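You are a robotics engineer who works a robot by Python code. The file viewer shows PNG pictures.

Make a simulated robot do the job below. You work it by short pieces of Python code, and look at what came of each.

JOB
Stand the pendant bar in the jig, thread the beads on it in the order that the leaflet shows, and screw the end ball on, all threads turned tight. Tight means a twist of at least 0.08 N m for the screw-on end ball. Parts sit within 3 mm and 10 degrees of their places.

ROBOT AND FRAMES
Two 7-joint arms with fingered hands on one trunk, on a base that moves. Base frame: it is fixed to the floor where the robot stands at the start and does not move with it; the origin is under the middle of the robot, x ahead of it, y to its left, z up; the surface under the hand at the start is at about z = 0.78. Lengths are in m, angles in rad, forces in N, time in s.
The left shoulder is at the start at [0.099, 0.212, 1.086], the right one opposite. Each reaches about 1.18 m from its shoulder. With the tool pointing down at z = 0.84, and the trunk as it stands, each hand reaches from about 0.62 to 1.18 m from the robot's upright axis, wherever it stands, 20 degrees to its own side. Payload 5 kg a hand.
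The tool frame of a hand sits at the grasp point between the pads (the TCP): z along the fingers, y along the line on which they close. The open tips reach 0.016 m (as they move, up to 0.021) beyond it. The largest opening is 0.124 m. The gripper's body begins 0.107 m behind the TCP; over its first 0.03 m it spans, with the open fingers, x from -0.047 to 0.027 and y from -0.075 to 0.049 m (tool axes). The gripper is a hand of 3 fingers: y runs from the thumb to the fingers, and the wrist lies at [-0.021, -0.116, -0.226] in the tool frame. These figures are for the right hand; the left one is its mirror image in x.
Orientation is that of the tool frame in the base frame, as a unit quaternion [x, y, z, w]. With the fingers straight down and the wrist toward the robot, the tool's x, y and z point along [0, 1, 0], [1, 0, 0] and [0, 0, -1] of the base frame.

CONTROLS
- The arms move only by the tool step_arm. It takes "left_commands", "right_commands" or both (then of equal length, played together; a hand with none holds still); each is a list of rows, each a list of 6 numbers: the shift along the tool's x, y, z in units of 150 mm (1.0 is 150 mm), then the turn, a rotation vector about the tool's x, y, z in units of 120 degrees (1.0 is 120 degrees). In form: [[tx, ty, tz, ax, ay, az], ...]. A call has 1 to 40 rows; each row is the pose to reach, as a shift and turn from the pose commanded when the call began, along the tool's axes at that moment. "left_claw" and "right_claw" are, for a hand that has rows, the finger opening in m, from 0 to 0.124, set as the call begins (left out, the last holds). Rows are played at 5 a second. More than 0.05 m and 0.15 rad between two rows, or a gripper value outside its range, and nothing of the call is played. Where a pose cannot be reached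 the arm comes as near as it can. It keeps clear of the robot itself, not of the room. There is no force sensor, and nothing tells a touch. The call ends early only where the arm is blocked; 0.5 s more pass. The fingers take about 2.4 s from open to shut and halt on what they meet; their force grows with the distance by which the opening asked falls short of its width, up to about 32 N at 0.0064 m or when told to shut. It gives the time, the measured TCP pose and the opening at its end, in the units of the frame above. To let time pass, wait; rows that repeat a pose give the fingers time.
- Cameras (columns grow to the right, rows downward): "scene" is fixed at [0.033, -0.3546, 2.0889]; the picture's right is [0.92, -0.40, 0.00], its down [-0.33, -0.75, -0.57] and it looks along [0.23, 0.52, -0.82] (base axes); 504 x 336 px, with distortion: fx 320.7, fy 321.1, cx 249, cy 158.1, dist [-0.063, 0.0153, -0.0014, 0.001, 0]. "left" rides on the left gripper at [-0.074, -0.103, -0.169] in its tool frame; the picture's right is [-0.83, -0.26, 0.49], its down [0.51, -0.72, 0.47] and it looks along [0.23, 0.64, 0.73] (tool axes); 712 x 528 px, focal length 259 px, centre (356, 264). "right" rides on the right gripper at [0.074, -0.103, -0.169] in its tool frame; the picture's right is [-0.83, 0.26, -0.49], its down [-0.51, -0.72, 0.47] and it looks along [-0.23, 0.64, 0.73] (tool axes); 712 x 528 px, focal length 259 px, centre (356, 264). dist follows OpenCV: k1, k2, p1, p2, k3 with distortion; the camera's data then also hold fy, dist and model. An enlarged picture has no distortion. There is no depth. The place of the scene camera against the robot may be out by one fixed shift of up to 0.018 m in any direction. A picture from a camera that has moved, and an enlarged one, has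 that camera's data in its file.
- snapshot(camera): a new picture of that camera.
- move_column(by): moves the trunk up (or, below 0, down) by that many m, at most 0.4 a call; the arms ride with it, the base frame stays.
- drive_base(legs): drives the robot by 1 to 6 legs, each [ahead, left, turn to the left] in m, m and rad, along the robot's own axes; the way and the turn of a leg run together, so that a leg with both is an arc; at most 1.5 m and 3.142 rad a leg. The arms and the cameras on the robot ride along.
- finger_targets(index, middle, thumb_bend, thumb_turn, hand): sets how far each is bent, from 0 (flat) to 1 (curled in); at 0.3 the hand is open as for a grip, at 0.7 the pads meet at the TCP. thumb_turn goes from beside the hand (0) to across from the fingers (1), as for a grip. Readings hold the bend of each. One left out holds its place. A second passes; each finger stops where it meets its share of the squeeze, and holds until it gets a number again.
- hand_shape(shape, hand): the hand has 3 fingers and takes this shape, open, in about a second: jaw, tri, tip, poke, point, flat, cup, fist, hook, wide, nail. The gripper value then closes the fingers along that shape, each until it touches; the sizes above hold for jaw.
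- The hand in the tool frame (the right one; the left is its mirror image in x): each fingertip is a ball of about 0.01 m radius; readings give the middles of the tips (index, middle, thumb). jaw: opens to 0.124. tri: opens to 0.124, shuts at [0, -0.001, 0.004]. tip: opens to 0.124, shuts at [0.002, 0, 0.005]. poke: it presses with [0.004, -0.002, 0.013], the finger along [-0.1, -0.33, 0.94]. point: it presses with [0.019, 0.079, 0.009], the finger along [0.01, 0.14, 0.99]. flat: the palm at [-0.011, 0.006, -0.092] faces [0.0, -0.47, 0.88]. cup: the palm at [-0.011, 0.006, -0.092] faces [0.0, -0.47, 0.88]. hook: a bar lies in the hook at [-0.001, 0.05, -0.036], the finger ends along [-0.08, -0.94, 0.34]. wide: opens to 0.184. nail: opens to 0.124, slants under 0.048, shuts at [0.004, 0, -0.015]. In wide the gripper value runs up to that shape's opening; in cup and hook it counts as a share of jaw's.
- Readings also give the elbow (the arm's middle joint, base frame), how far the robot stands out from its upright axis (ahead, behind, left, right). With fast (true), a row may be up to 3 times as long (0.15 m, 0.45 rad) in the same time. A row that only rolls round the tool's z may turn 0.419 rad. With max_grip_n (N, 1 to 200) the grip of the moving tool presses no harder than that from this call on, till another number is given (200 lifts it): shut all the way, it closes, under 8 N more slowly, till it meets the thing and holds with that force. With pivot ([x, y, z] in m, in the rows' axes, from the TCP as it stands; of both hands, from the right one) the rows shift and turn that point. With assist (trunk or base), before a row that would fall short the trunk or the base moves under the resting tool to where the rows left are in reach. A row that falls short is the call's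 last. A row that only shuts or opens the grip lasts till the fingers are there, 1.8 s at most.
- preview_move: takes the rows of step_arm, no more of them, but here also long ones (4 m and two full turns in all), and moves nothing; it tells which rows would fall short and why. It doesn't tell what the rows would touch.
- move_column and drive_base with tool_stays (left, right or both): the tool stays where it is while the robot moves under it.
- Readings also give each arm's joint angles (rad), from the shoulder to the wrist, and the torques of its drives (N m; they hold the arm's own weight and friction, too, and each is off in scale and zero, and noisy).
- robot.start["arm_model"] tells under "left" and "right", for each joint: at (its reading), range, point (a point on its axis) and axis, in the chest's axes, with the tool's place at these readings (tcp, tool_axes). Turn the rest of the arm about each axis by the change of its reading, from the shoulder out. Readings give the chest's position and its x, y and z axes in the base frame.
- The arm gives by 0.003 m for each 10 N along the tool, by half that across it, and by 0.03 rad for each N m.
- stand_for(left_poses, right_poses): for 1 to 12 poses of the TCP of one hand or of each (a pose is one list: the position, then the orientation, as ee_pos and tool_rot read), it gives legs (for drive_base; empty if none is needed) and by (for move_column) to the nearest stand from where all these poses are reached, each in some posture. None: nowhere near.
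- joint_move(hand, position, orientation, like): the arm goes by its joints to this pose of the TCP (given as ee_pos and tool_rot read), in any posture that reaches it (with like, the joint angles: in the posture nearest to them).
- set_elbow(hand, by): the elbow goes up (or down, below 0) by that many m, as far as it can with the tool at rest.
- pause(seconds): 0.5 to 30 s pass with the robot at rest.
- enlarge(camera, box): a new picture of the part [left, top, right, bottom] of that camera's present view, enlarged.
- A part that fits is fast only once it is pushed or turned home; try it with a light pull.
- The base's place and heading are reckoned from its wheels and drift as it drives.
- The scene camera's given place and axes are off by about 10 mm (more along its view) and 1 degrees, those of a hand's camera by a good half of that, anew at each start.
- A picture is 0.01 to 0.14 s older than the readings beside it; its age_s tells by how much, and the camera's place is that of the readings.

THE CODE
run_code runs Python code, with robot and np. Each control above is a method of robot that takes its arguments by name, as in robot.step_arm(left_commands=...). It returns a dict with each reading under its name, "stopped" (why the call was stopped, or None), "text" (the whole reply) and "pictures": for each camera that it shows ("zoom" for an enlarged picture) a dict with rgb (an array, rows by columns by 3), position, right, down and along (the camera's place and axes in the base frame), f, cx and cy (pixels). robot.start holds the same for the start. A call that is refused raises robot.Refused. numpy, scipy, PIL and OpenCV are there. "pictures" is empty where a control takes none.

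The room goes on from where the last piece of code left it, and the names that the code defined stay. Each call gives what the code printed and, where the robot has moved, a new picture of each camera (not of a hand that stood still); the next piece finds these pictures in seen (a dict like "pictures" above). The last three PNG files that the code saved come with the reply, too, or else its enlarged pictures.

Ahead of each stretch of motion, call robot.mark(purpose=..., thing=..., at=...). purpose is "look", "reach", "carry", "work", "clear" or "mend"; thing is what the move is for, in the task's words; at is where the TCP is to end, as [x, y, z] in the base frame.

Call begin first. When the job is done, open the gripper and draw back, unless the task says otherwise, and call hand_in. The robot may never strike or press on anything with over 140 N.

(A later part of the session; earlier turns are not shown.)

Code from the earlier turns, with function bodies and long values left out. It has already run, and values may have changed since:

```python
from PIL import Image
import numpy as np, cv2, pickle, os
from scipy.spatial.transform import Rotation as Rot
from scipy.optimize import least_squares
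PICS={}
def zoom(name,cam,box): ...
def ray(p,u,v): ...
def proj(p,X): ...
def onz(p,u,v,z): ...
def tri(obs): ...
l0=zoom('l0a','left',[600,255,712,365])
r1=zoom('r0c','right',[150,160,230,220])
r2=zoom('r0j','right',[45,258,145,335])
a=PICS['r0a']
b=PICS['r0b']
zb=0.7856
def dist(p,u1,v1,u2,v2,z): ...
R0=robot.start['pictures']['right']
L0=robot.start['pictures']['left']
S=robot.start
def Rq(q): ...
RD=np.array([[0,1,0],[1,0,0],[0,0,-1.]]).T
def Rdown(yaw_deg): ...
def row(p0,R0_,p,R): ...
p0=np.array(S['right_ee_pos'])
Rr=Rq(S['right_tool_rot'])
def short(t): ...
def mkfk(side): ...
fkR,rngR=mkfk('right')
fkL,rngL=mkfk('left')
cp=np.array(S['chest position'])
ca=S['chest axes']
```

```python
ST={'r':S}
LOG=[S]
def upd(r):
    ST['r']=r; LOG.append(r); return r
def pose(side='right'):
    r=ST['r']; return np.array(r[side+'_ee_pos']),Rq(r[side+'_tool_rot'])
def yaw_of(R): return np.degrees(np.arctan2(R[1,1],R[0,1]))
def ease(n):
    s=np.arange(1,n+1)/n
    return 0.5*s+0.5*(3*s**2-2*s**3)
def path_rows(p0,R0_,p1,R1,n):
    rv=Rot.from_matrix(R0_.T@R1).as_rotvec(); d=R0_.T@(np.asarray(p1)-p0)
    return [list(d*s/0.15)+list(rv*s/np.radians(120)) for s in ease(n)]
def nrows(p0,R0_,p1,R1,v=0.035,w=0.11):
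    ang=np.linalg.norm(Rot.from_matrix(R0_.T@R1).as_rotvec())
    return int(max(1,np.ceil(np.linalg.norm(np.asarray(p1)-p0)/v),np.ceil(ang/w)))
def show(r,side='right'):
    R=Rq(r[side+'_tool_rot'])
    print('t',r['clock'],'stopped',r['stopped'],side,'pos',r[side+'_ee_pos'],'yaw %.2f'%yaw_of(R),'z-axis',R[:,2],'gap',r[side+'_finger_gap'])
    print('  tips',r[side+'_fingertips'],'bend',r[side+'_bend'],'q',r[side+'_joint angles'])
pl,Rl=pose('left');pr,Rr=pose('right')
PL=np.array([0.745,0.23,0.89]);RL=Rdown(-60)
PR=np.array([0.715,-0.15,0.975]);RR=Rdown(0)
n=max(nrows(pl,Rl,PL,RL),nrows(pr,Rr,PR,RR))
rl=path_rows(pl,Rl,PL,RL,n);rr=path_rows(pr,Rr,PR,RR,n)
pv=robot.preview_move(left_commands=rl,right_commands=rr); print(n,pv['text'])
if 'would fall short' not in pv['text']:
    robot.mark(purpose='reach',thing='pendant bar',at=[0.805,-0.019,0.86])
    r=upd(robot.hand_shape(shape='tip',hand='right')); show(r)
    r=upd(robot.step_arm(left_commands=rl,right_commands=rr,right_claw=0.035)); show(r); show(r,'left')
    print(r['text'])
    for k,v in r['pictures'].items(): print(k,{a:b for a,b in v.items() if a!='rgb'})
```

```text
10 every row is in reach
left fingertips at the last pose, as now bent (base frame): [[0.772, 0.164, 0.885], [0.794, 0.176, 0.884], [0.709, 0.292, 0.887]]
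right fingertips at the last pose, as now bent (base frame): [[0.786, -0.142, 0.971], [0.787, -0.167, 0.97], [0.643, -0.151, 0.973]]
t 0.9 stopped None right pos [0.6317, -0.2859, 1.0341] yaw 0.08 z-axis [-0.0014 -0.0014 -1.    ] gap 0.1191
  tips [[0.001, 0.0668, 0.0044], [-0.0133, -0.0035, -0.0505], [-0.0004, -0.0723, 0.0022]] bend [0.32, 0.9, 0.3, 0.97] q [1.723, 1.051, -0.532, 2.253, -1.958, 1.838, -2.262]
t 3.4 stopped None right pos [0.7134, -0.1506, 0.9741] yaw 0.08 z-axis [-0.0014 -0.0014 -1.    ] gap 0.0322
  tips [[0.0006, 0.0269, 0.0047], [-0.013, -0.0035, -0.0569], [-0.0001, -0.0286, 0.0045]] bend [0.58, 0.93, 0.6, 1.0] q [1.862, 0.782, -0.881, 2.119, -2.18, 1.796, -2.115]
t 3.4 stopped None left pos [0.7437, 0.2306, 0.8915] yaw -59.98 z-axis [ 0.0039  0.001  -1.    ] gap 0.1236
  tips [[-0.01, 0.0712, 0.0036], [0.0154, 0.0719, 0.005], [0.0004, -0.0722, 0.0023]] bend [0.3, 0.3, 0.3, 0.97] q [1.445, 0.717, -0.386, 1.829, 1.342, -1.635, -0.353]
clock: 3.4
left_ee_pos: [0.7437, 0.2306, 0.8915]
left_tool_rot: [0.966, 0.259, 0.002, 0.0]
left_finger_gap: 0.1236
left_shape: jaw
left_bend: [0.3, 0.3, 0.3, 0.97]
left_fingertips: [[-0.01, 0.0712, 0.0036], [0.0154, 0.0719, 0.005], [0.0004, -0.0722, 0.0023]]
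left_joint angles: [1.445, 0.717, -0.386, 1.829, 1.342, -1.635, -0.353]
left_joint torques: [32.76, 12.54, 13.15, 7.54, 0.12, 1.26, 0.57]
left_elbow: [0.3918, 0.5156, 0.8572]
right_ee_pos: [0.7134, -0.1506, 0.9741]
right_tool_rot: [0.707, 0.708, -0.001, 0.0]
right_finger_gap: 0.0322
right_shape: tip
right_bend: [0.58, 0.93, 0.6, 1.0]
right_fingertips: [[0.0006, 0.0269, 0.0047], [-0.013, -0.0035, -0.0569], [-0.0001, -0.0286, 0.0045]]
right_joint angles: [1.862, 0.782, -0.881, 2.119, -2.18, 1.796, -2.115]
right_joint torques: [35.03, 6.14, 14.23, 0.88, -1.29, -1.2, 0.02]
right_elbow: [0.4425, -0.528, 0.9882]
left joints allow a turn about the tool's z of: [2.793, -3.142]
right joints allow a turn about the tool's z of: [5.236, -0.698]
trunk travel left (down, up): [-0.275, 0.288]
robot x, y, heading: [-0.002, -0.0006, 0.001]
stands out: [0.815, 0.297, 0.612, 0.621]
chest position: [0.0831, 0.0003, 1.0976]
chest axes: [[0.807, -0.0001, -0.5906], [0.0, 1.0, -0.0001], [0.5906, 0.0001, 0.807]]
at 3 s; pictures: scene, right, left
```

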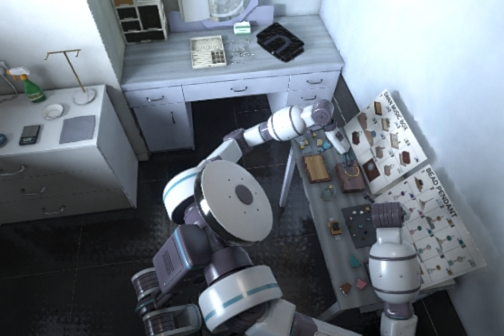

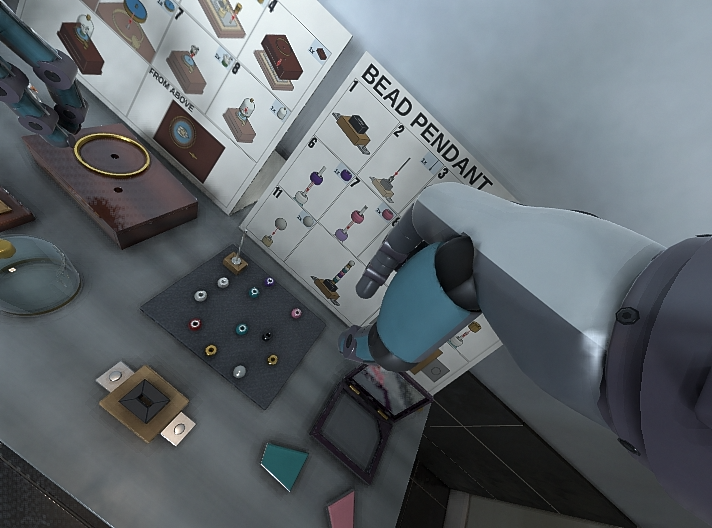

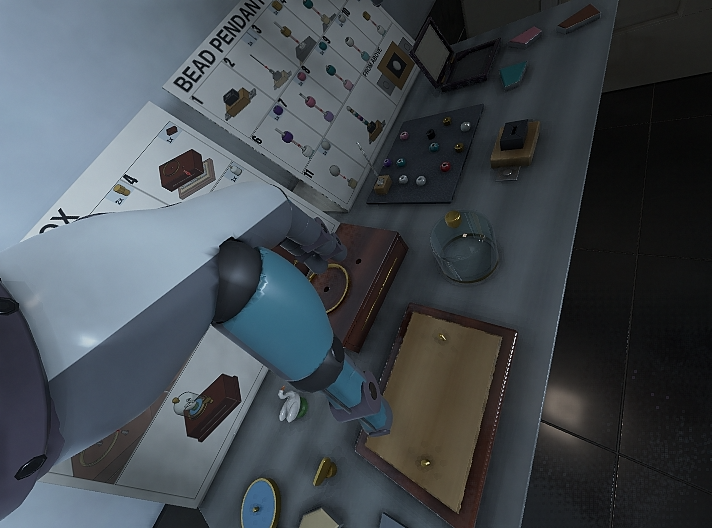

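```python
def zoom(name,cam,box):
    z=robot.enlarge(camera=cam,box=[int(round(b)) for b in box])
    p=dict(z['pictures']['zoom']); p['cam']=cam; p['rd']=ST['r']; p['k']=len(LOG)-1
    PICS[name]=p
    return p
for k in PICS: PICS[k].setdefault('rd',S); PICS[k].setdefault('k',0)
for k,v in seen.items(): print(k,{a:b for a,b in v.items() if a!='rgb'})
for side in ('right','left'):
    for rd,pc in ((S,S['pictures'][side]),(ST['r'],seen[side])):
        p=np.array(rd[side+'_ee_pos']);R=Rq(rd[side+'_tool_rot'])
        print(side,R.T@(pc['position']-p),R.T@pc['right'],R.T@pc['along'])
zoom('r1j','right',[88,358,206,446])
zoom('r1m','right',[180,270,310,385])
zoom('l1m','left',[368,112,486,200])
```

```text
scene {'position': array([ 0.033 , -0.3546,  2.0889]), 'right': array([ 0.9169, -0.3992,  0.    ]), 'down': array([-0.3275, -0.752 , -0.572 ]), 'along': array([ 0.2284,  0.5245, -0.8202]), 'f': 320.7, 'cx': 249.0, 'cy': 158.1, 'fy': 321.1, 'dist': array([-0.063 ,  0.0153, -0.0014,  0.001 ,  0.    ]), 'model': 'radial', 'age_s': 0.077}
right {'position': array([ 0.6112, -0.0766,  1.1426]), 'right': array([ 0.2617, -0.8294,  0.4936]), 'down': array([-0.7223, -0.5076, -0.4697]), 'along': array([ 0.6401, -0.2337, -0.7319]), 'f': 259.2, 'cx': 356.0, 'cy': 264.0, 'age_s': 0.08}
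left {'position': array([0.6284, 0.2857, 1.0595]), 'right': array([-0.848 , -0.1883, -0.4954]), 'down': array([ 0.0801,  0.8784, -0.4711]), 'along': array([ 0.5239, -0.4392, -0.7298]), 'f': 259.2, 'cx': 356.0, 'cy': 264.0, 'age_s': 0.065}
right [ 0.072  -0.1033 -0.1674] [-0.8315  0.2593 -0.4914] [-0.2322  0.6413  0.7312]
right [ 0.0739 -0.1023 -0.1685] [-0.8305  0.2598 -0.4928] [-0.2336  0.6408  0.7313]
left [-0.0726 -0.1013 -0.1689] [-0.8297 -0.2617  0.4929] [0.2321 0.6413 0.7314]
left [-0.0716 -0.1052 -0.1684] [-0.8304 -0.2617  0.4919] [0.2311 0.6416 0.7314]
at 3 s; pictures: 051_zoom.png, 052_zoom.png, 053_zoom.png
```

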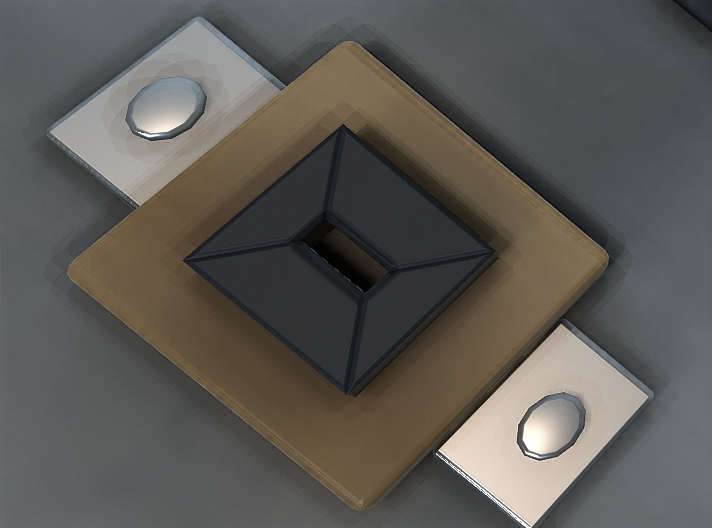

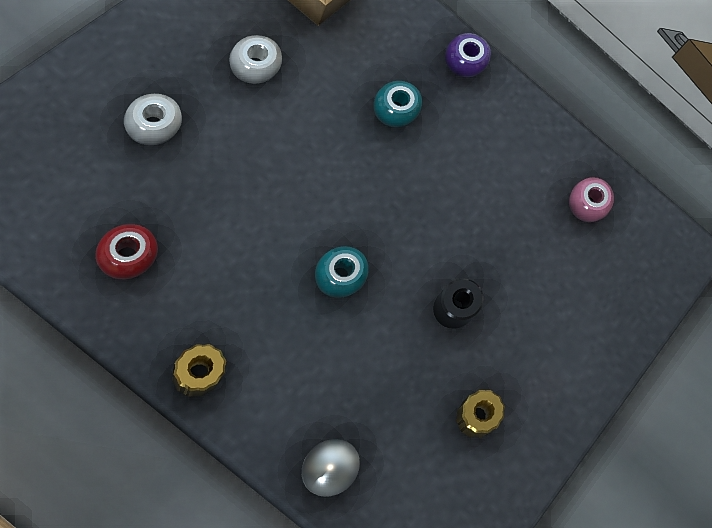

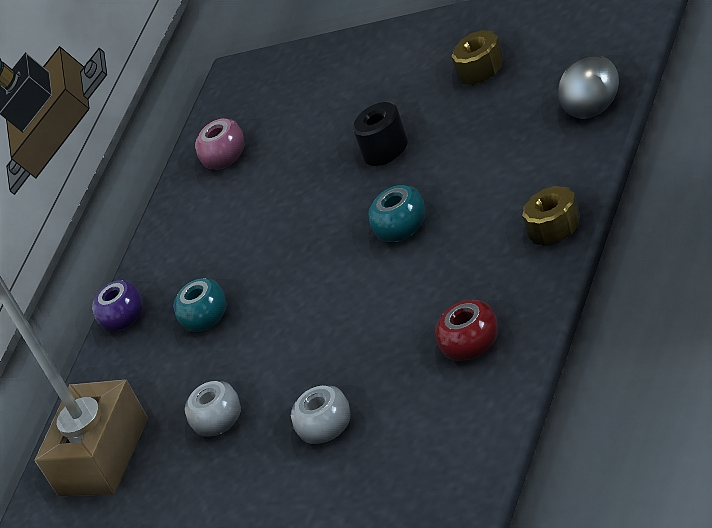

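```python
zoom('l1j','left',[465,108,565,185])
zoom('r1b','right',[200,222,280,282])
zoom('l1b','left',[335,135,420,200])
```

```text
at 3 s; pictures: 054_zoom.png, 055_zoom.png, 056_zoom.png
```

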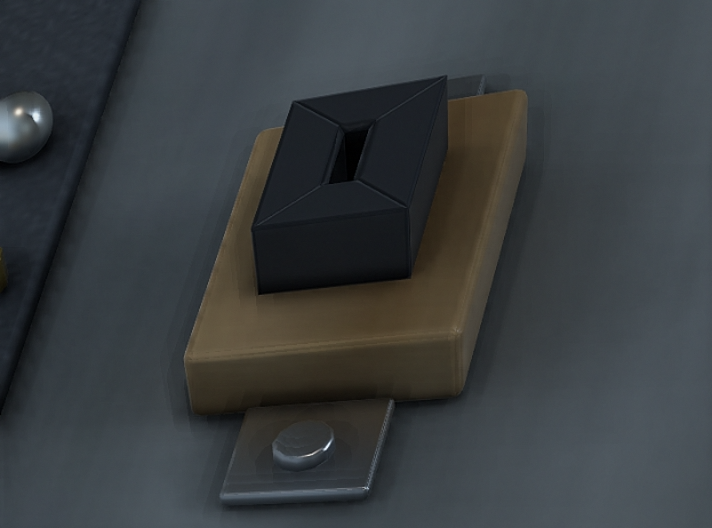

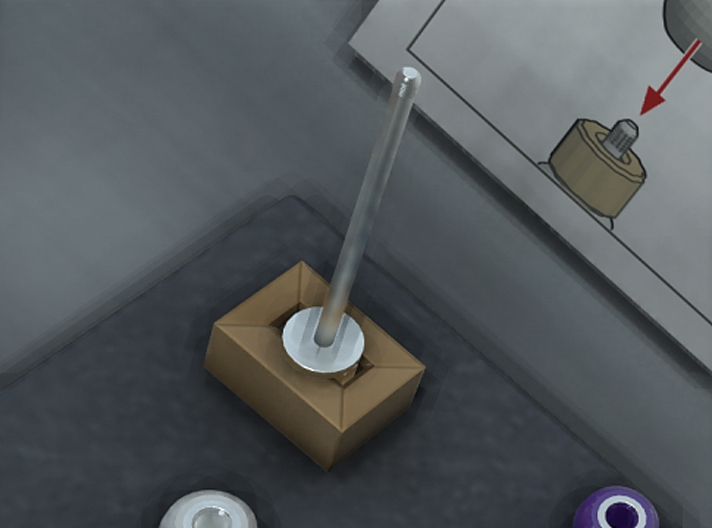

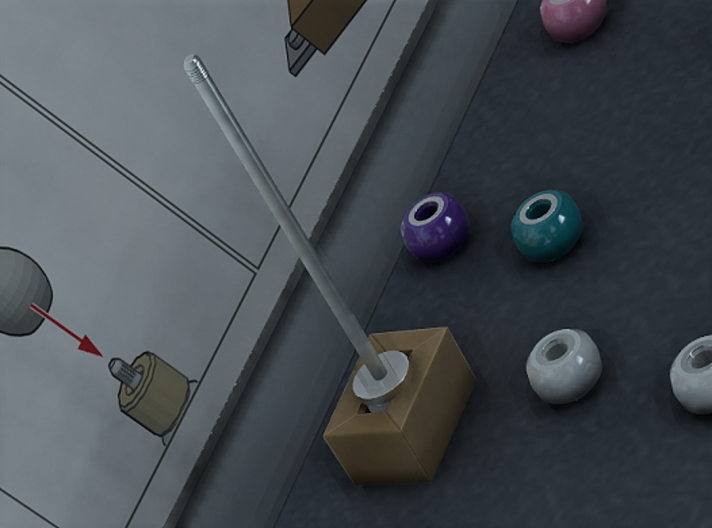

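```python
OBS={
'r0a':dict(purple=(622,106),tealA=(513,150),whiteA=(313,76),whiteB=(160,127),red=(108,271),goldA=(197,417),tealB=(409,331),black=(572,384)),
'r0b':dict(goldB=(414,376),pink=(608,153),ball=(191,414)),
'r0c':dict(bartop0=(285,57),barbase0=(283,355),h1=(185,335),h2=(274,298),h3=(379,388),h4=(294,427),h4b=(295,474)),
'r0j':dict(j1=(159,186),j2=(320,103),j3=(457,222),j4=(304,307)),
'l0a':dict(purple=(563,102),tealA=(635,209),whiteA=(477,319),whiteB=(553,458),bartop0=(451,66),barbase0=(343,203),h2=(254,188),h3=(386,164),h4=(433,225),h1=(308,248)),
'r1j':dict(j1=(184,260),j2=(344,125),j3=(496,255),j4=(349,394)),
'r1m':dict(purple=(471,48),tealA=(400,97),whiteA=(258,52),whiteB=(153,112),red=(128,246),tealB=(344,267),black=(463,298),pink=(596,194),goldA=(200,368),goldB=(483,411),ball=(331,467)),
'l1m':dict(pink=(215,131),black=(376,118),goldB=(476,44),ball=(589,87),tealB=(394,199),goldA=(548,202),red=(462,316),purple=(112,293),tealA=(196,291),whiteA=(208,396),whiteB=(316,401)),
'l1j':dict(j2=(252,228),j1=(408,207),j4=(447,76),j3=(293,102)),
'r1b':dict(bartop0=(410,73),barbase0=(324,340),h1=(215,325),h2=(303,262),h3=(425,369),h4=(342,431),h4b=(329,471)),
'l1b':dict(bartop0=(191,60),barbase0=(380,375),h4=(447,327),h1=(401,429),h2=(324,437)),
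}
def camR(p): 
    M=np.array([p['right'],p['down'],p['along']]).T
    U,_,Vt=np.linalg.svd(M); return U@Vt
def vkey(p): return (p['cam'],p['k'] if p['cam']=='right' else (0 if p['k']==0 else 1))
def corr(p,mount,dv):
    R=camR(p); t=p['position']+R@mount[:3]+dv[:3]
    R=Rot.from_rotvec(dv[3:]).as_matrix()@R@Rot.from_rotvec(mount[3:]).as_matrix()
    return t,R
def pj(p,t,R,X):
    d=(np.asarray(X)-t)@R
    return np.stack([p['cx']+p['f']*d[...,0]/d[...,2],p['cy']+p['f']*d[...,1]/d[...,2]],-1)
CAL={}
def BA(verbose=True,sv=0.001,sr=0.0015):
    names=sorted({n for o in OBS.values() for n in o}); 
    names=[n for n in names if len({vkey(PICS[k]) for k,o in OBS.items() if n in o})>=2]
    views=sorted({vkey(PICS[k]) for k in OBS})
    base={}
    for k in OBS: base.setdefault(vkey(PICS[k]),PICS[k])
    X0=np.array([tri([(PICS[k],*o[n]) for k,o in OBS.items() if n in o])[0] for n in names])
    def unpack(x):
        return {'right':x[:6],'left':x[6:12]},{v:x[12+6*i:18+6*i] for i,v in enumerate(views)},x[12+6*len(views):].reshape(-1,3)
    def res(x,detail=False):
        m,dv,X=unpack(x); out=[];lab=[]
        for k,o in OBS.items():
            p=PICS[k];v=vkey(p);t,R=corr(base[v],m[p['cam']],dv[v])
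            nn=[n for n in o if n in names]
            if not nn: continue
            e=pj(p,t,R,X[[names.index(n) for n in nn]])-np.array([o[n] for n in nn])
            out.append(e.ravel()/1.0); lab+=[(k,n,ee) for n,ee in zip(nn,e)]
        if detail: return lab
        for c in m: out.append(m[c]/np.array([.004]*3+[.007]*3))
        for v in dv: out.append(dv[v]/np.array([sv]*3+[sr]*3))
        return np.concatenate(out)
    s=least_squares(res,np.concatenate([np.zeros(12+6*len(views)),X0.ravel()]),x_scale=0.001,loss='soft_l1',f_scale=2.0)
    m,dv,X=unpack(s.x)
    CAL.update(m=m,dv=dv,X=dict(zip(names,X)),pose={v:corr(base[v],m[v[0]],dv[v]) for v in views})
    if verbose:
        print('mount',m); 
        for v in dv: print(v,dv[v])
        lab=res(s.x,True); print('rms',np.sqrt(np.mean([e**2 for _,_,e in lab])),[(k,n,e) for k,n,e in lab if np.abs(e).max()>2])
        for n in names: print(n,CAL['X'][n])
BA()
```

```text
mount {'right': array([-0.004 , -0.0021, -0.0047,  0.0039, -0.0031, -0.0003]), 'left': array([-0.0003,  0.0016,  0.0023, -0.004 ,  0.0012, -0.0013])}
('left', 0) [-0.0003 -0.0002  0.0011  0.0003  0.0001 -0.0012]
('left', 1) [ 0.0004 -0.0001 -0.0013 -0.0001  0.0003  0.0013]
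('right', 0) [ 0.0001  0.0003 -0.0001  0.0002  0.      0.0007]
('right', 2) [-0.0002  0.      0.0003 -0.0001 -0.0001 -0.0005]
rms 0.8544946611889235 [('l0a', 'h3', array([ 0.1046, -3.6201])), ('l0a', 'h1', array([-4.1922,  2.9666])), ('r1j', 'j3', array([-1.2323, -2.036 ])), ('l1j', 'j3', array([ 2.2675, -0.3897]))]
ball [ 0.678  -0.0921  0.7892]
barbase0 [ 0.8008 -0.0128  0.7998]
bartop0 [ 0.801  -0.013   0.8745]
black [ 0.7301 -0.101   0.7944]
goldA [ 0.6864 -0.0512  0.7918]
goldB [ 0.7057 -0.1212  0.7918]
h1 [0.7947 0.0013 0.7985]
h2 [ 0.8127 -0.0026  0.7974]
h3 [ 0.8058 -0.0276  0.7982]
h4 [ 0.7891 -0.0231  0.7981]
h4b [ 0.7888 -0.0234  0.7846]
j1 [ 0.6129 -0.0098  0.8088]
j2 [ 0.6357 -0.0157  0.8087]
j3 [ 0.6274 -0.0462  0.8085]
j4 [ 0.6049 -0.04    0.8089]
pink [ 0.7783 -0.1228  0.7926]
purple [ 0.8025 -0.0661  0.7927]
red [ 0.7049 -0.0193  0.7928]
tealA [ 0.7762 -0.0561  0.7929]
tealB [ 0.7239 -0.0684  0.7929]
whiteA [ 0.768  -0.0153  0.7926]
whiteB [ 0.7387 -0.0036  0.7928]
at 3 s; pictures: none, as the robot has not moved
```

```python
# keep track of the commanded pose of the right hand
CMD={'p':PR.copy(),'R':RR.copy()}
def go(p=None,R=None,d=None,n=None,claw=None,v=0.035,w=0.11,grip=None,quiet=False,via=None):
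    p0,R0_=CMD['p'],CMD['R']
    if p is None: p=p0+np.asarray(d if d is not None else [0,0,0.])
    if R is None: R=R0_
    p=np.asarray(p,float)
    if n is None: n=nrows(p0,R0_,p,R,v,w)
    rows=path_rows(p0,R0_,p,R,n)
    return play(rows,p,R,claw,grip,quiet)
def play(rows,p,R,claw=None,grip=None,quiet=False):
    kw={}
    if claw is not None: kw['right_claw']=claw
    if grip is not None: kw['max_grip_n']=grip
    r=upd(robot.step_arm(right_commands=rows,**kw))
    CMD['p']=np.array(p,float);CMD['R']=R.copy()
    r['cmd']=(CMD['p'].copy(),CMD['R'].copy())
    if not quiet: show(r); print('  cmd',CMD['p'],'meas-cmd',np.array(r['right_ee_pos'])-CMD['p'])
    if r['stopped']: print('!!! STOPPED',r['text'][:600])
    return r
r=go([0.801,-0.013,0.905])
zoom('r2t','right',[310,270,428,388])
zoom('l2t','left',[290,70,408,200])
zoom('r2m','right',[200,330,440,528])
```

```text
t 5.2 stopped None right pos [0.7998, -0.0146, 0.9051] yaw 0.08 z-axis [-0.0014 -0.0014 -1.    ] gap 0.0332
  tips [[0.0006, 0.0269, 0.0047], [-0.013, -0.0035, -0.0569], [-0.0001, -0.0286, 0.0045]] bend [0.58, 0.93, 0.6, 1.0] q [1.871, 0.489, -1.052, 1.847, -2.386, 1.712, -2.077]
  cmd [ 0.801 -0.013  0.905] meas-cmd [-0.0012 -0.0016  0.0001]
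at 5 s; pictures: scene, right, 058_zoom.png, 059_zoom.png, 060_zoom.png
```

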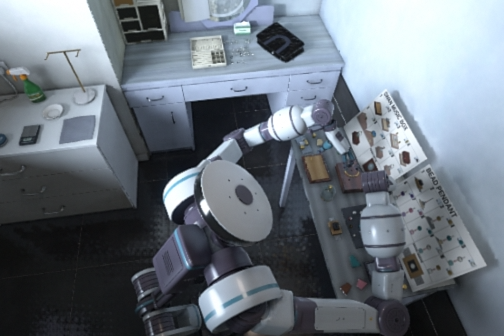

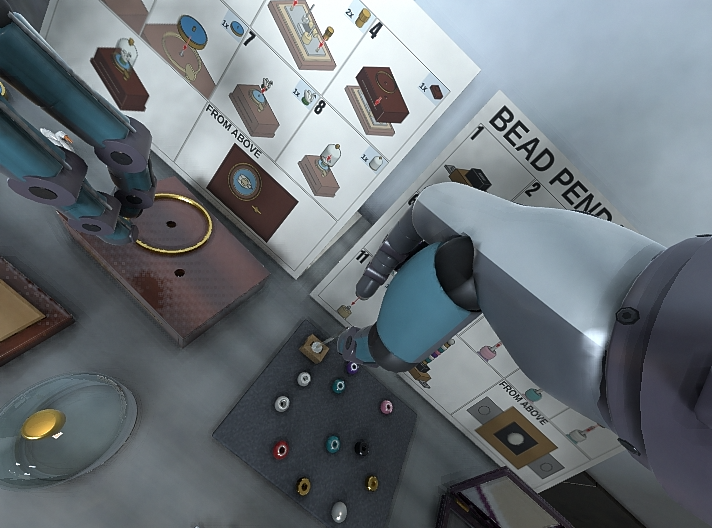

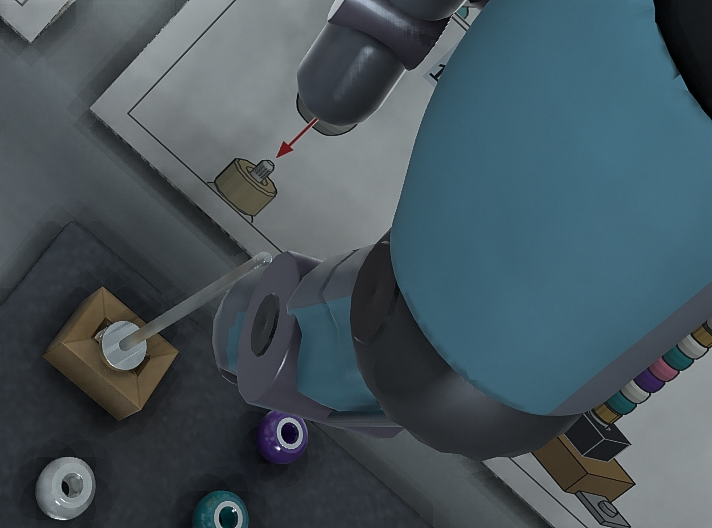

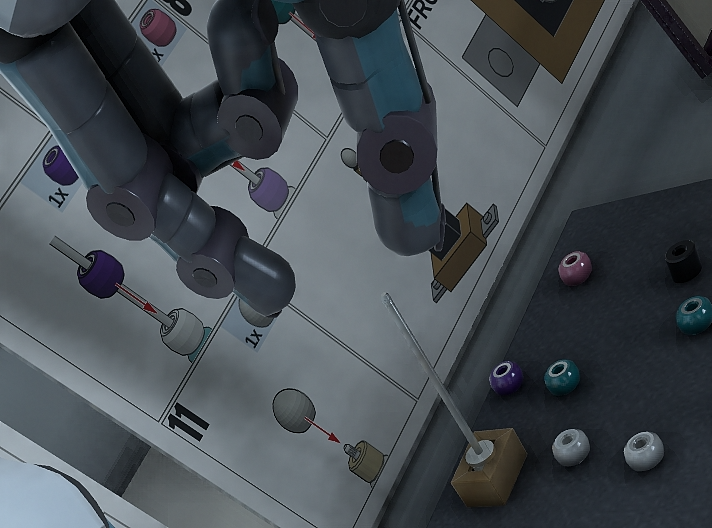

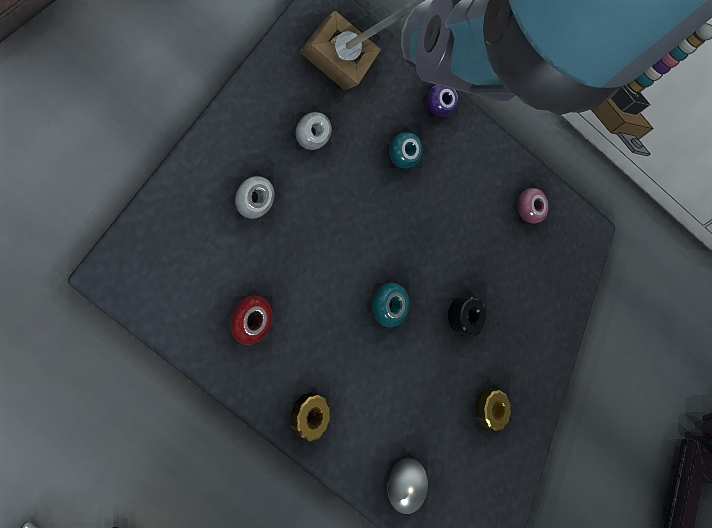

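```python
def vkey(p): return (p['cam'],p['k'])
OBS['r2t']=dict(bartop0=(267,258),barbase0=(126,344),h1=(44,357),h2=(103,287),h3=(179,352),h4=(124,421),purple=(289,433),whiteA=(72,485),tealA=(228,517))
OBS['r2m']=dict(tealA=(410,148),whiteB=(258,196),red=(256,319),tealB=(396,304),black=(474,316),pink=(540,204),goldA=(315,417),goldB=(498,410),ball=(407,486))
OBS['l2t']=dict(bartop0=(387,296),barbase0=(480,453),pink=(571,259),purple=(502,369),tealA=(558,367),whiteA=(567,439),whiteB=(640,442),tealB=(691,305),black=(681,248))
OBS['l0a'].pop('h1');OBS['l0a'].pop('h3')
BA()
def cpose(name):
    p=PICS[name];v=vkey(p)
    if v in CAL['pose']: return CAL['pose'][v]
    if p['cam']=='left': return CAL['pose'][max(k for k in CAL['pose'] if k[0]=='left')]
    return corr(p,CAL['m']['right'],np.zeros(6))
def P(name,X): return pj(PICS[name],*cpose(name),X)
def RAY(name,u,v):
    p=PICS[name];t,R=cpose(name);d=R@np.array([(u-p['cx'])/p['f'],(v-p['cy'])/p['f'],1]);return t,d/np.linalg.norm(d)
def TRI(obs):
    A=np.zeros((3,3));b=np.zeros(3)
    for n,u,v in obs:
        o,d=RAY(n,u,v); M=np.eye(3)-np.outer(d,d); A+=M;b+=M@o
    X=np.linalg.solve(A,b)
    return X,np.array([np.linalg.norm(np.cross(X-RAY(n,u,v)[0],RAY(n,u,v)[1])) for n,u,v in obs])
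def ONZ(name,u,v,z):
    o,d=RAY(name,u,v); return o+d*(z-o[2])/d[2]
def sphere_pts(name,C,r):
    t,_=cpose(name);d=C-t;d/=np.linalg.norm(d);a=np.cross(d,[0,0,1.]);a/=np.linalg.norm(a);b=np.cross(d,a)
    th=np.linspace(0,2*np.pi,48);return C+r*(np.outer(np.cos(th),a)+np.outer(np.sin(th),b))
def circ(C,r,ax=(0,0,1.)):
    ax=np.array(ax,float);ax/=np.linalg.norm(ax);a=np.cross(ax,[0,1.,0]);a/=np.linalg.norm(a);b=np.cross(ax,a)
    th=np.linspace(0,2*np.pi,48);return np.asarray(C)+r*(np.outer(np.cos(th),a)+np.outer(np.sin(th),b))
def draw(name,curves,fn,gain=1.0,crop=None,sc=1):
    im=PICS[name]['rgb'].astype(float)/255
    im=(np.clip(im**(1/gain),0,1)*255).astype(np.uint8).copy()
    off=np.zeros(2)
    if crop is not None:
        im=im[crop[1]:crop[3],crop[0]:crop[2]]; off=np.array(crop[:2],float)
    if sc!=1: im=cv2.resize(im,None,fx=sc,fy=sc,interpolation=cv2.INTER_CUBIC)
    im=np.ascontiguousarray(im)
    for c,col in curves:
        uv=(P(name,np.atleast_2d(c))-off)*sc
        if len(uv)==1: cv2.drawMarker(im,tuple(int(round(x)) for x in uv[0]),col,cv2.MARKER_CROSS,9,1)
        else: cv2.polylines(im,[np.round(uv*16).astype(np.int32)],False,col,1,cv2.LINE_AA,4)
    Image.fromarray(im).save(fn)
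p,R=pose();tips=[p+R@np.array(t) for t in ST['r']['right_fingertips']]
for n in ('r2t','l2t'):
    draw(n,[(sphere_pts(n,tips[i],0.01),(255,0,0)) for i in (0,2)]+[(tips[i],(255,255,0)) for i in (0,2)],'o_%s.png'%n,gain=1.5)
print(tips)
print(TRI([('r2t',340,82),('l2t',265,283)]),TRI([('r2t',265,328),('l2t',408,220)]))
```

```text
mount {'right': array([-0.0032, -0.0012, -0.0065,  0.0024, -0.0007, -0.003 ]), 'left': array([ 0.0013,  0.0016,  0.0019, -0.0043,  0.0017, -0.0006])}
('left', 0) [-0.0001 -0.0003  0.0009  0.0002  0.     -0.001 ]
('left', 2) [ 0.0006 -0.0002 -0.001  -0.0014  0.0002  0.002 ]
('left', 3) [-0.0002  0.0003 -0.      0.0014  0.     -0.0006]
('right', 0) [-0.      0.0002  0.0001  0.0004 -0.0001  0.0005]
('right', 2) [ 0.0001  0.0001 -0.0004  0.0004 -0.0002 -0.0007]
('right', 3) [-0.0002  0.      0.0005 -0.0008  0.0003  0.0004]
rms 2.2040080727679165 [('r1j', 'j3', array([-1.2699, -2.0968])), ('l1j', 'j3', array([ 2.2116, -0.4035])), ('r2t', 'barbase0', array([-2.0945,  1.0443])), ('r2t', 'h1', array([ 17.7532, -12.5927])), ('r2t', 'h4', array([ 15.8473, -11.6451])), ('l2t', 'bartop0', array([-2.1672, -0.6713]))]
ball [ 0.6767 -0.094   0.7882]
barbase0 [ 0.8001 -0.0145  0.7987]
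bartop0 [ 0.8001 -0.0144  0.8738]
black [ 0.7289 -0.103   0.7937]
goldA [ 0.6852 -0.0529  0.7907]
goldB [ 0.7046 -0.1232  0.7908]
h1 [ 0.7939 -0.0001  0.7971]
h2 [ 0.8119 -0.0042  0.7964]
h3 [ 0.8052 -0.0293  0.7972]
h4 [ 0.7881 -0.0247  0.797 ]
h4b [ 0.788  -0.0251  0.7834]
j1 [ 0.6113 -0.0113  0.8078]
j2 [ 0.6342 -0.0173  0.8077]
j3 [ 0.626  -0.0478  0.8076]
j4 [ 0.6033 -0.0417  0.808 ]
pink [ 0.7776 -0.1249  0.7916]
purple [ 0.8017 -0.0679  0.7917]
red [ 0.7038 -0.0209  0.7917]
tealA [ 0.7755 -0.0579  0.7919]
tealB [ 0.7229 -0.0702  0.7918]
whiteA [ 0.7671 -0.017   0.7915]
whiteB [ 0.7377 -0.0052  0.7917]
[array([ 0.8267, -0.014 ,  0.9004]), array([ 0.7964, -0.0275,  0.962 ]), array([ 0.7712, -0.0147,  0.9006])]
(array([ 0.8326, -0.0097,  0.8959]), array([0.0008, 0.0008])) (array([ 0.7762, -0.0091,  0.8975]), array([0.0006, 0.0006]))
at 5 s; pictures: o_r2t.png, o_l2t.png
```

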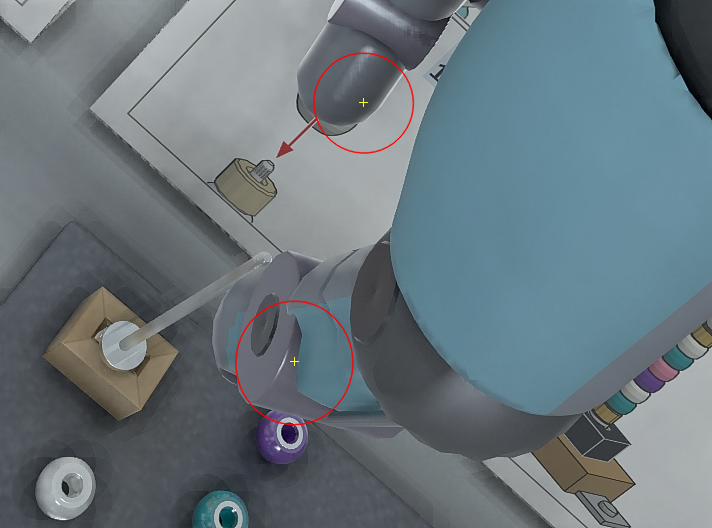

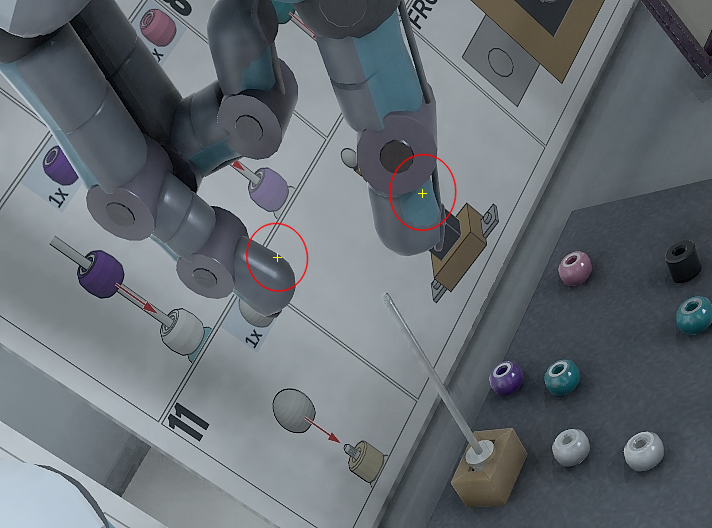

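```python
OBS['r2t'].pop('h1');OBS['r2t'].pop('h4')
TOBS={'r2t':{0:(340,82),2:(265,328)},'l2t':{0:(265,283),2:(408,220)}}   # fingertip middles seen
tM0=np.array([0.074,-0.103,-0.169])
_r=np.array([-0.831,0.2598,-0.4922]);_a=np.array([-0.2325,0.641,0.7313]);_a/=np.linalg.norm(_a);_r-=_a*(_r@_a);_r/=np.linalg.norm(_r)
RM0=np.array([_r,np.cross(_a,_r),_a]).T
def rv(x): return Rot.from_rotvec(x).as_matrix()
def lg(R): return Rot.from_matrix(R).as_rotvec()
from scipy.sparse import lil_matrix
def BA(verbose=True):
    allp=set(OBS)|set(TOBS)
    names=sorted({n for o in OBS.values() for n in o})
    names=[n for n in names if len({(PICS[k]['cam'],PICS[k]['k'] if PICS[k]['cam']=='right' else min(PICS[k]['k'],1)) for k,o in OBS.items() if n in o})>=2]
    base={}
    for k in allp: base.setdefault(vkey(PICS[k]),PICS[k])
    views=sorted(base)
    X0=np.array([CAL['X'][n] if n in CAL['X'] else tri([(PICS[k],*o[n]) for k,o in OBS.items() if n in o])[0] for n in names])
    # start values: right views = tool pose from given camera pose; left views = given camera pose
    T0={}
    for v in views:
        p=base[v];R=camR(p)
        if v[0]=='right': Rt=R@RM0.T; T0[v]=(p['position']-Rt@tM0,Rt)
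        else: T0[v]=(p['position'],R)
    lv=[v for v in views if v[0]=='left' and v[1]>0]
    def unpack(x):
        m={'right':x[:6],'left':x[6:12]};dv={v:x[12+6*i:18+6*i] for i,v in enumerate(views)}
        X=x[12+6*len(views):].reshape(-1,3);T={};C={}
        RM=RM0@rv(m['right'][3:]);tM=tM0+m['right'][:3]
        for v in views:
            t=T0[v][0]+dv[v][:3];R=rv(dv[v][3:])@T0[v][1];T[v]=(t,R)
            C[v]=(t+R@tM,R@RM) if v[0]=='right' else (t+R@m['left'][:3],R@rv(m['left'][3:]))
        return m,dv,X,T,C,(tM,RM)
    idx={k:[n for n in o if n in names] for k,o in OBS.items()}
    ii={k:[names.index(n) for n in idx[k]] for k in idx}; uv={k:np.array([OBS[k][n] for n in idx[k]],float) for k in idx}
    def res(x,detail=False):
        m,dv,X,T,C,_=unpack(x); out=[];lab=[]
        for k in OBS:
            if not idx[k]: continue
            e=pj(PICS[k],*C[vkey(PICS[k])],X[ii[k]])-uv[k]
            out.append(e.ravel())
            if detail: lab+=[(k,n,ee) for n,ee in zip(idx[k],e)]
        for k,o in TOBS.items():
            p=PICS[k];t,R=T[('right',p['k'])]
            for i,q in o.items():
                e=pj(p,*C[vkey(p)],t+R@np.array(p['rd']['right_fingertips'][i]))-np.array(q)
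                out.append(e/3.0)
                if detail: lab.append((k,'tip%d'%i,e))
        if detail: return lab
        for c in m: out.append(m[c]/np.array([.005]*3+[.008]*3))
        for v in views:
            out.append(dv[v]/np.array([.001]*3+[.002]*3))
            if v[0]=='right':
                out.append((T[v][0]-np.array(base[v]['rd']['right_ee_pos']))/0.001)
        for a_,b_ in zip(lv[:-1],lv[1:]):
            out.append((C[a_][0]-C[b_][0])/0.0003);out.append(lg(C[a_][1]@C[b_][1].T)/0.001)
        return np.concatenate(out)
    s=least_squares(res,np.concatenate([np.zeros(12+6*len(views)),X0.ravel()]),x_scale=0.001,loss='soft_l1',f_scale=2.0,max_nfev=40)
    m,dv,X,T,C,M=unpack(s.x)
    CAL.update(m=m,dv=dv,X=dict(zip(names,X)),pose=C,T=T,M=M)
    if verbose:
        print('mount',m)
        for v in views:
            if v[0]=='right':
                rd=base[v]['rd'];print(v,'tool',T[v][0],'-camgiven',dv[v],'-reading',T[v][0]-rd['right_ee_pos'],'-cmd',T[v][0]-rd['cmd'][0] if 'cmd' in rd else '')
            else: print(v,C[v][0],lg(C[v][1]@C[lv[0]][1].T) if v[1] else '')
        lab=res(s.x,True); print('rms',np.sqrt(np.mean([e**2 for _,_,e in lab])),[(k,n,e) for k,n,e in lab if np.abs(e).max()>2])
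        for n in names: print(n,CAL['X'][n])
def cpose(name):
    p=PICS[name];v=vkey(p)
    if v in CAL['pose']: return CAL['pose'][v]
    if p['cam']=='left': return CAL['pose'][max(k for k in CAL['pose'] if k[0]=='left')]
    R=camR(p);Rt=R@RM0.T;t=p['position']-Rt@tM0
    return t+Rt@CAL['M'][0],Rt@CAL['M'][1]
BA()
print(TRI([('r2t',340,82),('l2t',265,283)]),TRI([('r2t',265,328),('l2t',408,220)]))
```

```text
mount {'right': array([ 0.0006, -0.0096, -0.0077, -0.0012, -0.    ,  0.0005]), 'left': array([ 0.0026, -0.0021, -0.0019, -0.0026,  0.0056,  0.0035])}
('left', 0) [0.7164 0.1675 1.2143] 
('left', 2) [0.6257 0.2833 1.0603] [0. 0. 0.]
('left', 3) [0.6252 0.2833 1.0603] [ 0.0014  0.001  -0.003 ]
('right', 0) tool [ 0.631  -0.2872  1.0334] -camgiven [-0.0005  0.0006  0.0009  0.0005 -0.     -0.    ] -reading [-0.0008 -0.0013 -0.0007] -cmd 
('right', 2) tool [ 0.7142 -0.1504  0.9738] -camgiven [ 0.0002  0.0005  0.0002  0.0007 -0.0011 -0.0015] -reading [ 0.0008  0.0002 -0.0003] -cmd 
('right', 3) tool [ 0.8001 -0.014   0.9044] -camgiven [ 0.0009  0.0006  0.0006 -0.0011  0.001   0.0012] -reading [ 0.0003  0.0006 -0.0007] -cmd [-0.0009 -0.001  -0.0006]
rms 0.8247151746231816 [('r1j', 'j3', array([-1.2462, -2.1771])), ('l1j', 'j3', array([ 2.0683, -0.4174])), ('l2t', 'bartop0', array([-2.5839, -1.0918])), ('r2t', 'tip0', array([-1.1766, -2.0361])), ('r2t', 'tip2', array([2.8712, 0.3717])), ('l2t', 'tip0', array([ 3.4391, -1.4778])), ('l2t', 'tip2', array([ 3.6639, -0.6087]))]
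ball [ 0.6711 -0.0979  0.7913]
barbase0 [ 0.7953 -0.0187  0.8018]
bartop0 [ 0.7955 -0.0187  0.8771]
black [ 0.7235 -0.1071  0.7967]
goldA [ 0.6799 -0.0566  0.7939]
goldB [ 0.699  -0.1273  0.7939]
h1 [ 0.7894 -0.0042  0.8002]
h2 [ 0.8072 -0.0084  0.7994]
h3 [ 0.8005 -0.0336  0.8001]
h4 [ 0.7834 -0.0289  0.8001]
h4b [ 0.7832 -0.0293  0.7864]
j1 [ 0.606  -0.0145  0.8112]
j2 [ 0.6289 -0.0206  0.811 ]
j3 [ 0.6205 -0.0512  0.8109]
j4 [ 0.5978 -0.0449  0.8113]
pink [ 0.7722 -0.1293  0.7946]
purple [ 0.7966 -0.0723  0.7947]
red [ 0.6987 -0.0246  0.7949]
tealA [ 0.7704 -0.0621  0.7949]
tealB [ 0.7176 -0.0742  0.7949]
whiteA [ 0.7623 -0.021   0.7946]
whiteB [ 0.7328 -0.009   0.7948]
(array([ 0.8281, -0.0139,  0.899 ]), array([0.0008, 0.0008])) (array([ 0.7716, -0.0132,  0.9006]), array([0.0006, 0.0006]))
at 5 s; pictures: none, as the robot has not moved
```

```python
r=go(d=[-0.0044,-0.0056,-0.038],n=5,claw=0.016)
def zat(name,cam,X,w=118):
    # zoom centred on a 3D point
    pc=ST['r']['pictures'].get(cam) if cam=='right' else None
    if cam=='left':
        t,R=CAL['pose'][max(k for k in CAL['pose'] if k[0]=='left')]
    else:
        p_,R_=pose(); t=p_+R_@CAL['M'][0];R=R_@CAL['M'][1]
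    d=(np.asarray(X)-t)@R;u=356+259.2*d[0]/d[2];v=264+259.2*d[1]/d[2]
    h=w*528/712
    l=np.clip(u-w/2,0,712-w);tp=np.clip(v-h/2,0,528-h)
    return zoom(name,cam,[l,tp,l+w,tp+h])
zat('r3t','right',[0.7955,-0.0187,0.845])
zat('l3t','left',[0.7955,-0.0187,0.842])
```

```text
t 6.6 stopped None right pos [0.7972, -0.0194, 0.8672] yaw 0.08 z-axis [-0.0014 -0.0014 -1.    ] gap 0.0149
  tips [[0.0016, 0.0181, 0.0057], [-0.0127, -0.0044, -0.0558], [-0.0009, -0.0187, 0.0029]] bend [0.63, 0.93, 0.65, 1.0] q [1.813, 0.508, -1.066, 1.862, -2.429, 1.674, -2.072]
  cmd [ 0.7966 -0.0186  0.867 ] meas-cmd [ 0.0006 -0.0008  0.0002]
at 7 s; pictures: scene, right, 063_zoom.png, 064_zoom.png
```

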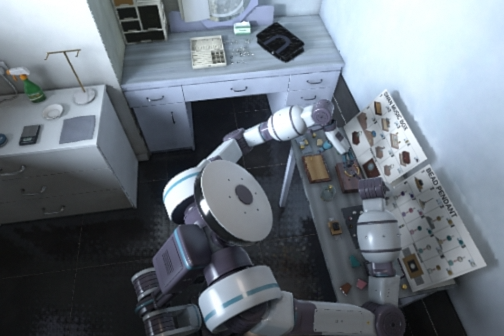

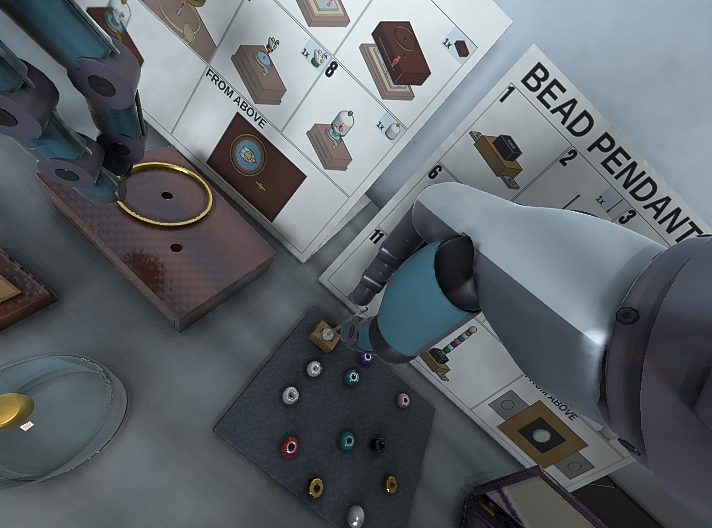

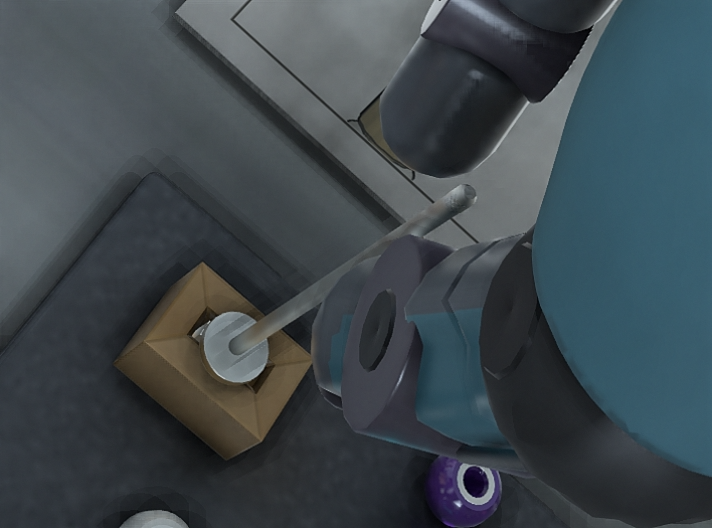

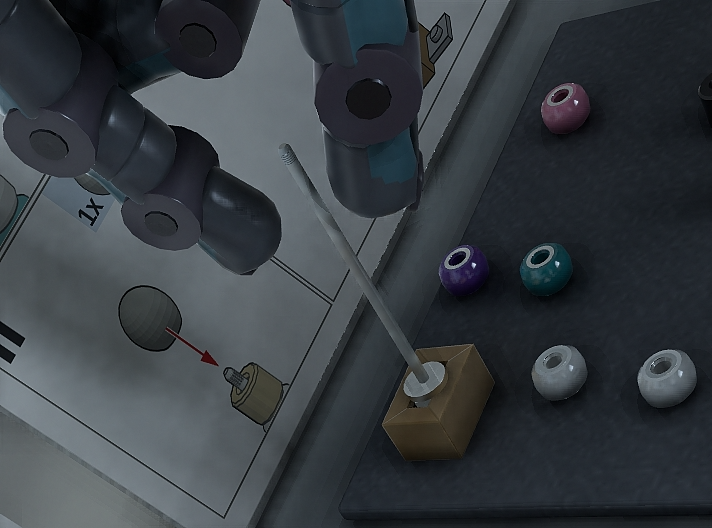

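```python
OBS['r3t']=dict(bartop0=(468,194),barbase0=(238,347),h2=(202,262),h3=(312,358),purple=(476,482))
OBS['l3t']=dict(bartop0=(284,148),barbase0=(424,378),pink=(561,95),purple=(457,258),tealA=(541,256),whiteA=(553,360),whiteB=(661,365),h4=(474,344))
TOBS['r3t']={0:(441,117)};TOBS['l3t']={0:(241,232),2:(372,174)}
BA()
t,R=CAL['T'][('right',4)]
tips=[t+R@np.array(x) for x in ST['r']['right_fingertips']]
print(tips,(tips[0]+tips[2])/2,TRI([('r3t',441,117),('l3t',241,232)]))
for n in ('r3t','l3t'):
    draw(n,[(sphere_pts(n,tips[i],0.009),(255,0,0)) for i in (0,2)]+[(tips[i],(255,255,0)) for i in (0,2)]+[(np.array([tips[0],tips[2]]),(0,255,0)),((tips[0]+tips[2])/2,(0,255,255))],'o_%s.png'%n,gain=1.5)
```

```text
mount {'right': array([ 0.0012, -0.0098, -0.0084, -0.0021, -0.0002,  0.0006]), 'left': array([ 0.0026, -0.0022, -0.0025, -0.0022,  0.0058,  0.0039])}
('left', 0) [0.716  0.1675 1.2147] 
('left', 2) [0.6254 0.2836 1.0609] [0. 0. 0.]
('left', 3) [0.6249 0.2836 1.0609] [ 0.0014  0.0011 -0.003 ]
('left', 4) [0.6248 0.2836 1.0609] [ 0.0014  0.0013 -0.0031]
('right', 0) tool [ 0.631  -0.2871  1.0334] -camgiven [-0.0005  0.0007  0.0009  0.0006 -0.0003 -0.0001] -reading [-0.0008 -0.0012 -0.0007] -cmd 
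('right', 2) tool [ 0.7142 -0.1505  0.9738] -camgiven [ 0.0002  0.0004  0.0002  0.0009 -0.0015 -0.0016] -reading [ 0.0008  0.0001 -0.0003] -cmd 
('right', 3) tool [ 0.8    -0.0142  0.9045] -camgiven [ 0.0008  0.0004  0.0008 -0.0008  0.0005  0.0014] -reading [ 0.0002  0.0004 -0.0006] -cmd [-0.001  -0.0012 -0.0005]
('right', 4) tool [ 0.7978 -0.0193  0.8667] -camgiven [-0.0001  0.0002  0.0003 -0.0006  0.001  -0.0003] -reading [ 0.0006  0.0001 -0.0005] -cmd [ 0.0012 -0.0007 -0.0003]
rms 0.9557868775897187 [('r1j', 'j3', array([-1.2585, -2.1788])), ('l1j', 'j3', array([ 2.0418, -0.4209])), ('l2t', 'bartop0', array([-2.5277, -1.1132])), ('r2t', 'tip2', array([4.9943, 0.535 ])), ('l2t', 'tip0', array([ 3.5872, -0.6875])), ('l2t', 'tip2', array([3.5836, 0.3957])), ('r3t', 'tip0', array([-2.0143, -3.4263])), ('l3t', 'tip0', array([2.7631, 2.0765])), ('l3t', 'tip2', array([ 1.4854, -4.6559]))]
ball [ 0.6705 -0.0973  0.7922]
barbase0 [ 0.7947 -0.0183  0.8027]
bartop0 [ 0.7949 -0.0183  0.8778]
black [ 0.7229 -0.1065  0.7976]
goldA [ 0.6793 -0.0561  0.7948]
goldB [ 0.6984 -0.1267  0.7947]
h1 [ 0.7888 -0.0038  0.801 ]
h2 [ 0.8066 -0.0079  0.8003]
h3 [ 0.8003 -0.0329  0.8003]
h4 [ 0.7828 -0.0285  0.801 ]
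h4b [ 0.7826 -0.0288  0.7872]
j1 [ 0.6055 -0.014   0.812 ]
j2 [ 0.6285 -0.02    0.8119]
j3 [ 0.62   -0.0506  0.8118]
j4 [ 0.5973 -0.0443  0.8122]
pink [ 0.7715 -0.1288  0.7955]
purple [ 0.796  -0.0718  0.7955]
red [ 0.6981 -0.0241  0.7957]
tealA [ 0.7698 -0.0616  0.7957]
tealB [ 0.717  -0.0736  0.7958]
whiteA [ 0.7617 -0.0205  0.7955]
whiteB [ 0.7323 -0.0085  0.7957]
[array([ 0.8159, -0.0176,  0.8609]), array([ 0.7936, -0.032 ,  0.9225]), array([ 0.7791, -0.0202,  0.8638])] [ 0.7975 -0.0189  0.8624] (array([ 0.8159, -0.018 ,  0.8613]), array([0.0005, 0.0005]))
at 7 s; pictures: o_r3t.png, o_l3t.png
```

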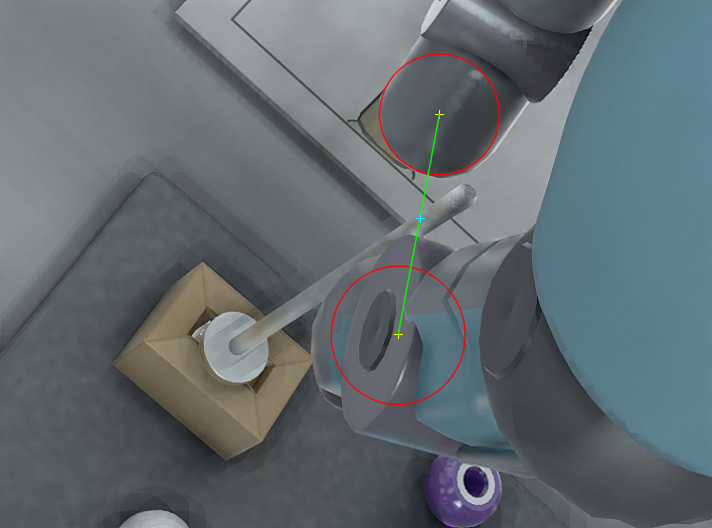

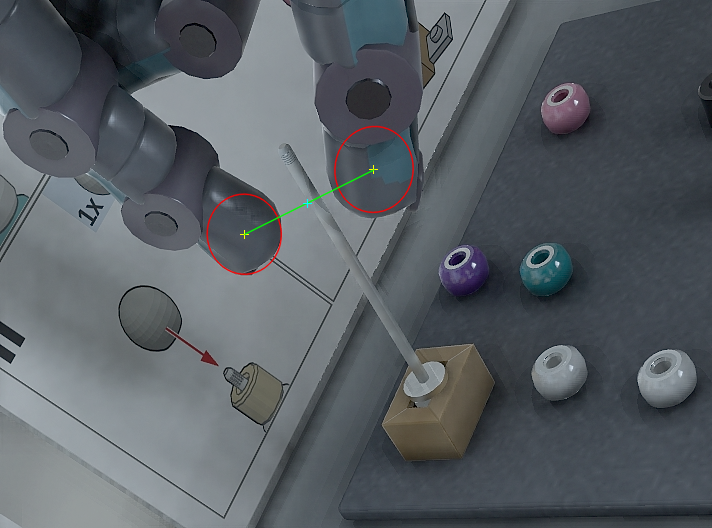

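```python
r=go(d=[-0.0028,0,0],n=1)
r=go(n=1,claw=0.0,grip=10)
zat('r4t','right',[0.7955,-0.0187,0.845])
zat('l4t','left',[0.7955,-0.0187,0.842])
```

```text
t 7.2 stopped None right pos [0.7945, -0.0189, 0.8688] yaw 0.08 z-axis [ 0.  0. -1.] gap 0.0149
  tips [[0.0016, 0.0181, 0.0057], [-0.0127, -0.0044, -0.0558], [-0.0009, -0.0187, 0.0029]] bend [0.63, 0.93, 0.65, 1.0] q [1.813, 0.511, -1.066, 1.873, -2.429, 1.677, -2.066]
  cmd [ 0.7938 -0.0186  0.867 ] meas-cmd [ 0.0007 -0.0003  0.0018]
t 8.3 stopped None right pos [0.7948, -0.019, 0.8687] yaw 0.08 z-axis [-0.0014 -0.0014 -1.    ] gap 0.0002
  tips [[0.003, 0.0069, 0.0065], [-0.013, -0.0037, -0.0578], [0.0002, -0.012, 0.003]] bend [0.68, 0.94, 0.69, 1.0] q [1.813, 0.51, -1.066, 1.873, -2.429, 1.677, -2.066]
  cmd [ 0.7938 -0.0186  0.867 ] meas-cmd [ 0.001  -0.0004  0.0017]
at 8 s; pictures: scene, right, 068_zoom.png, 069_zoom.png
```

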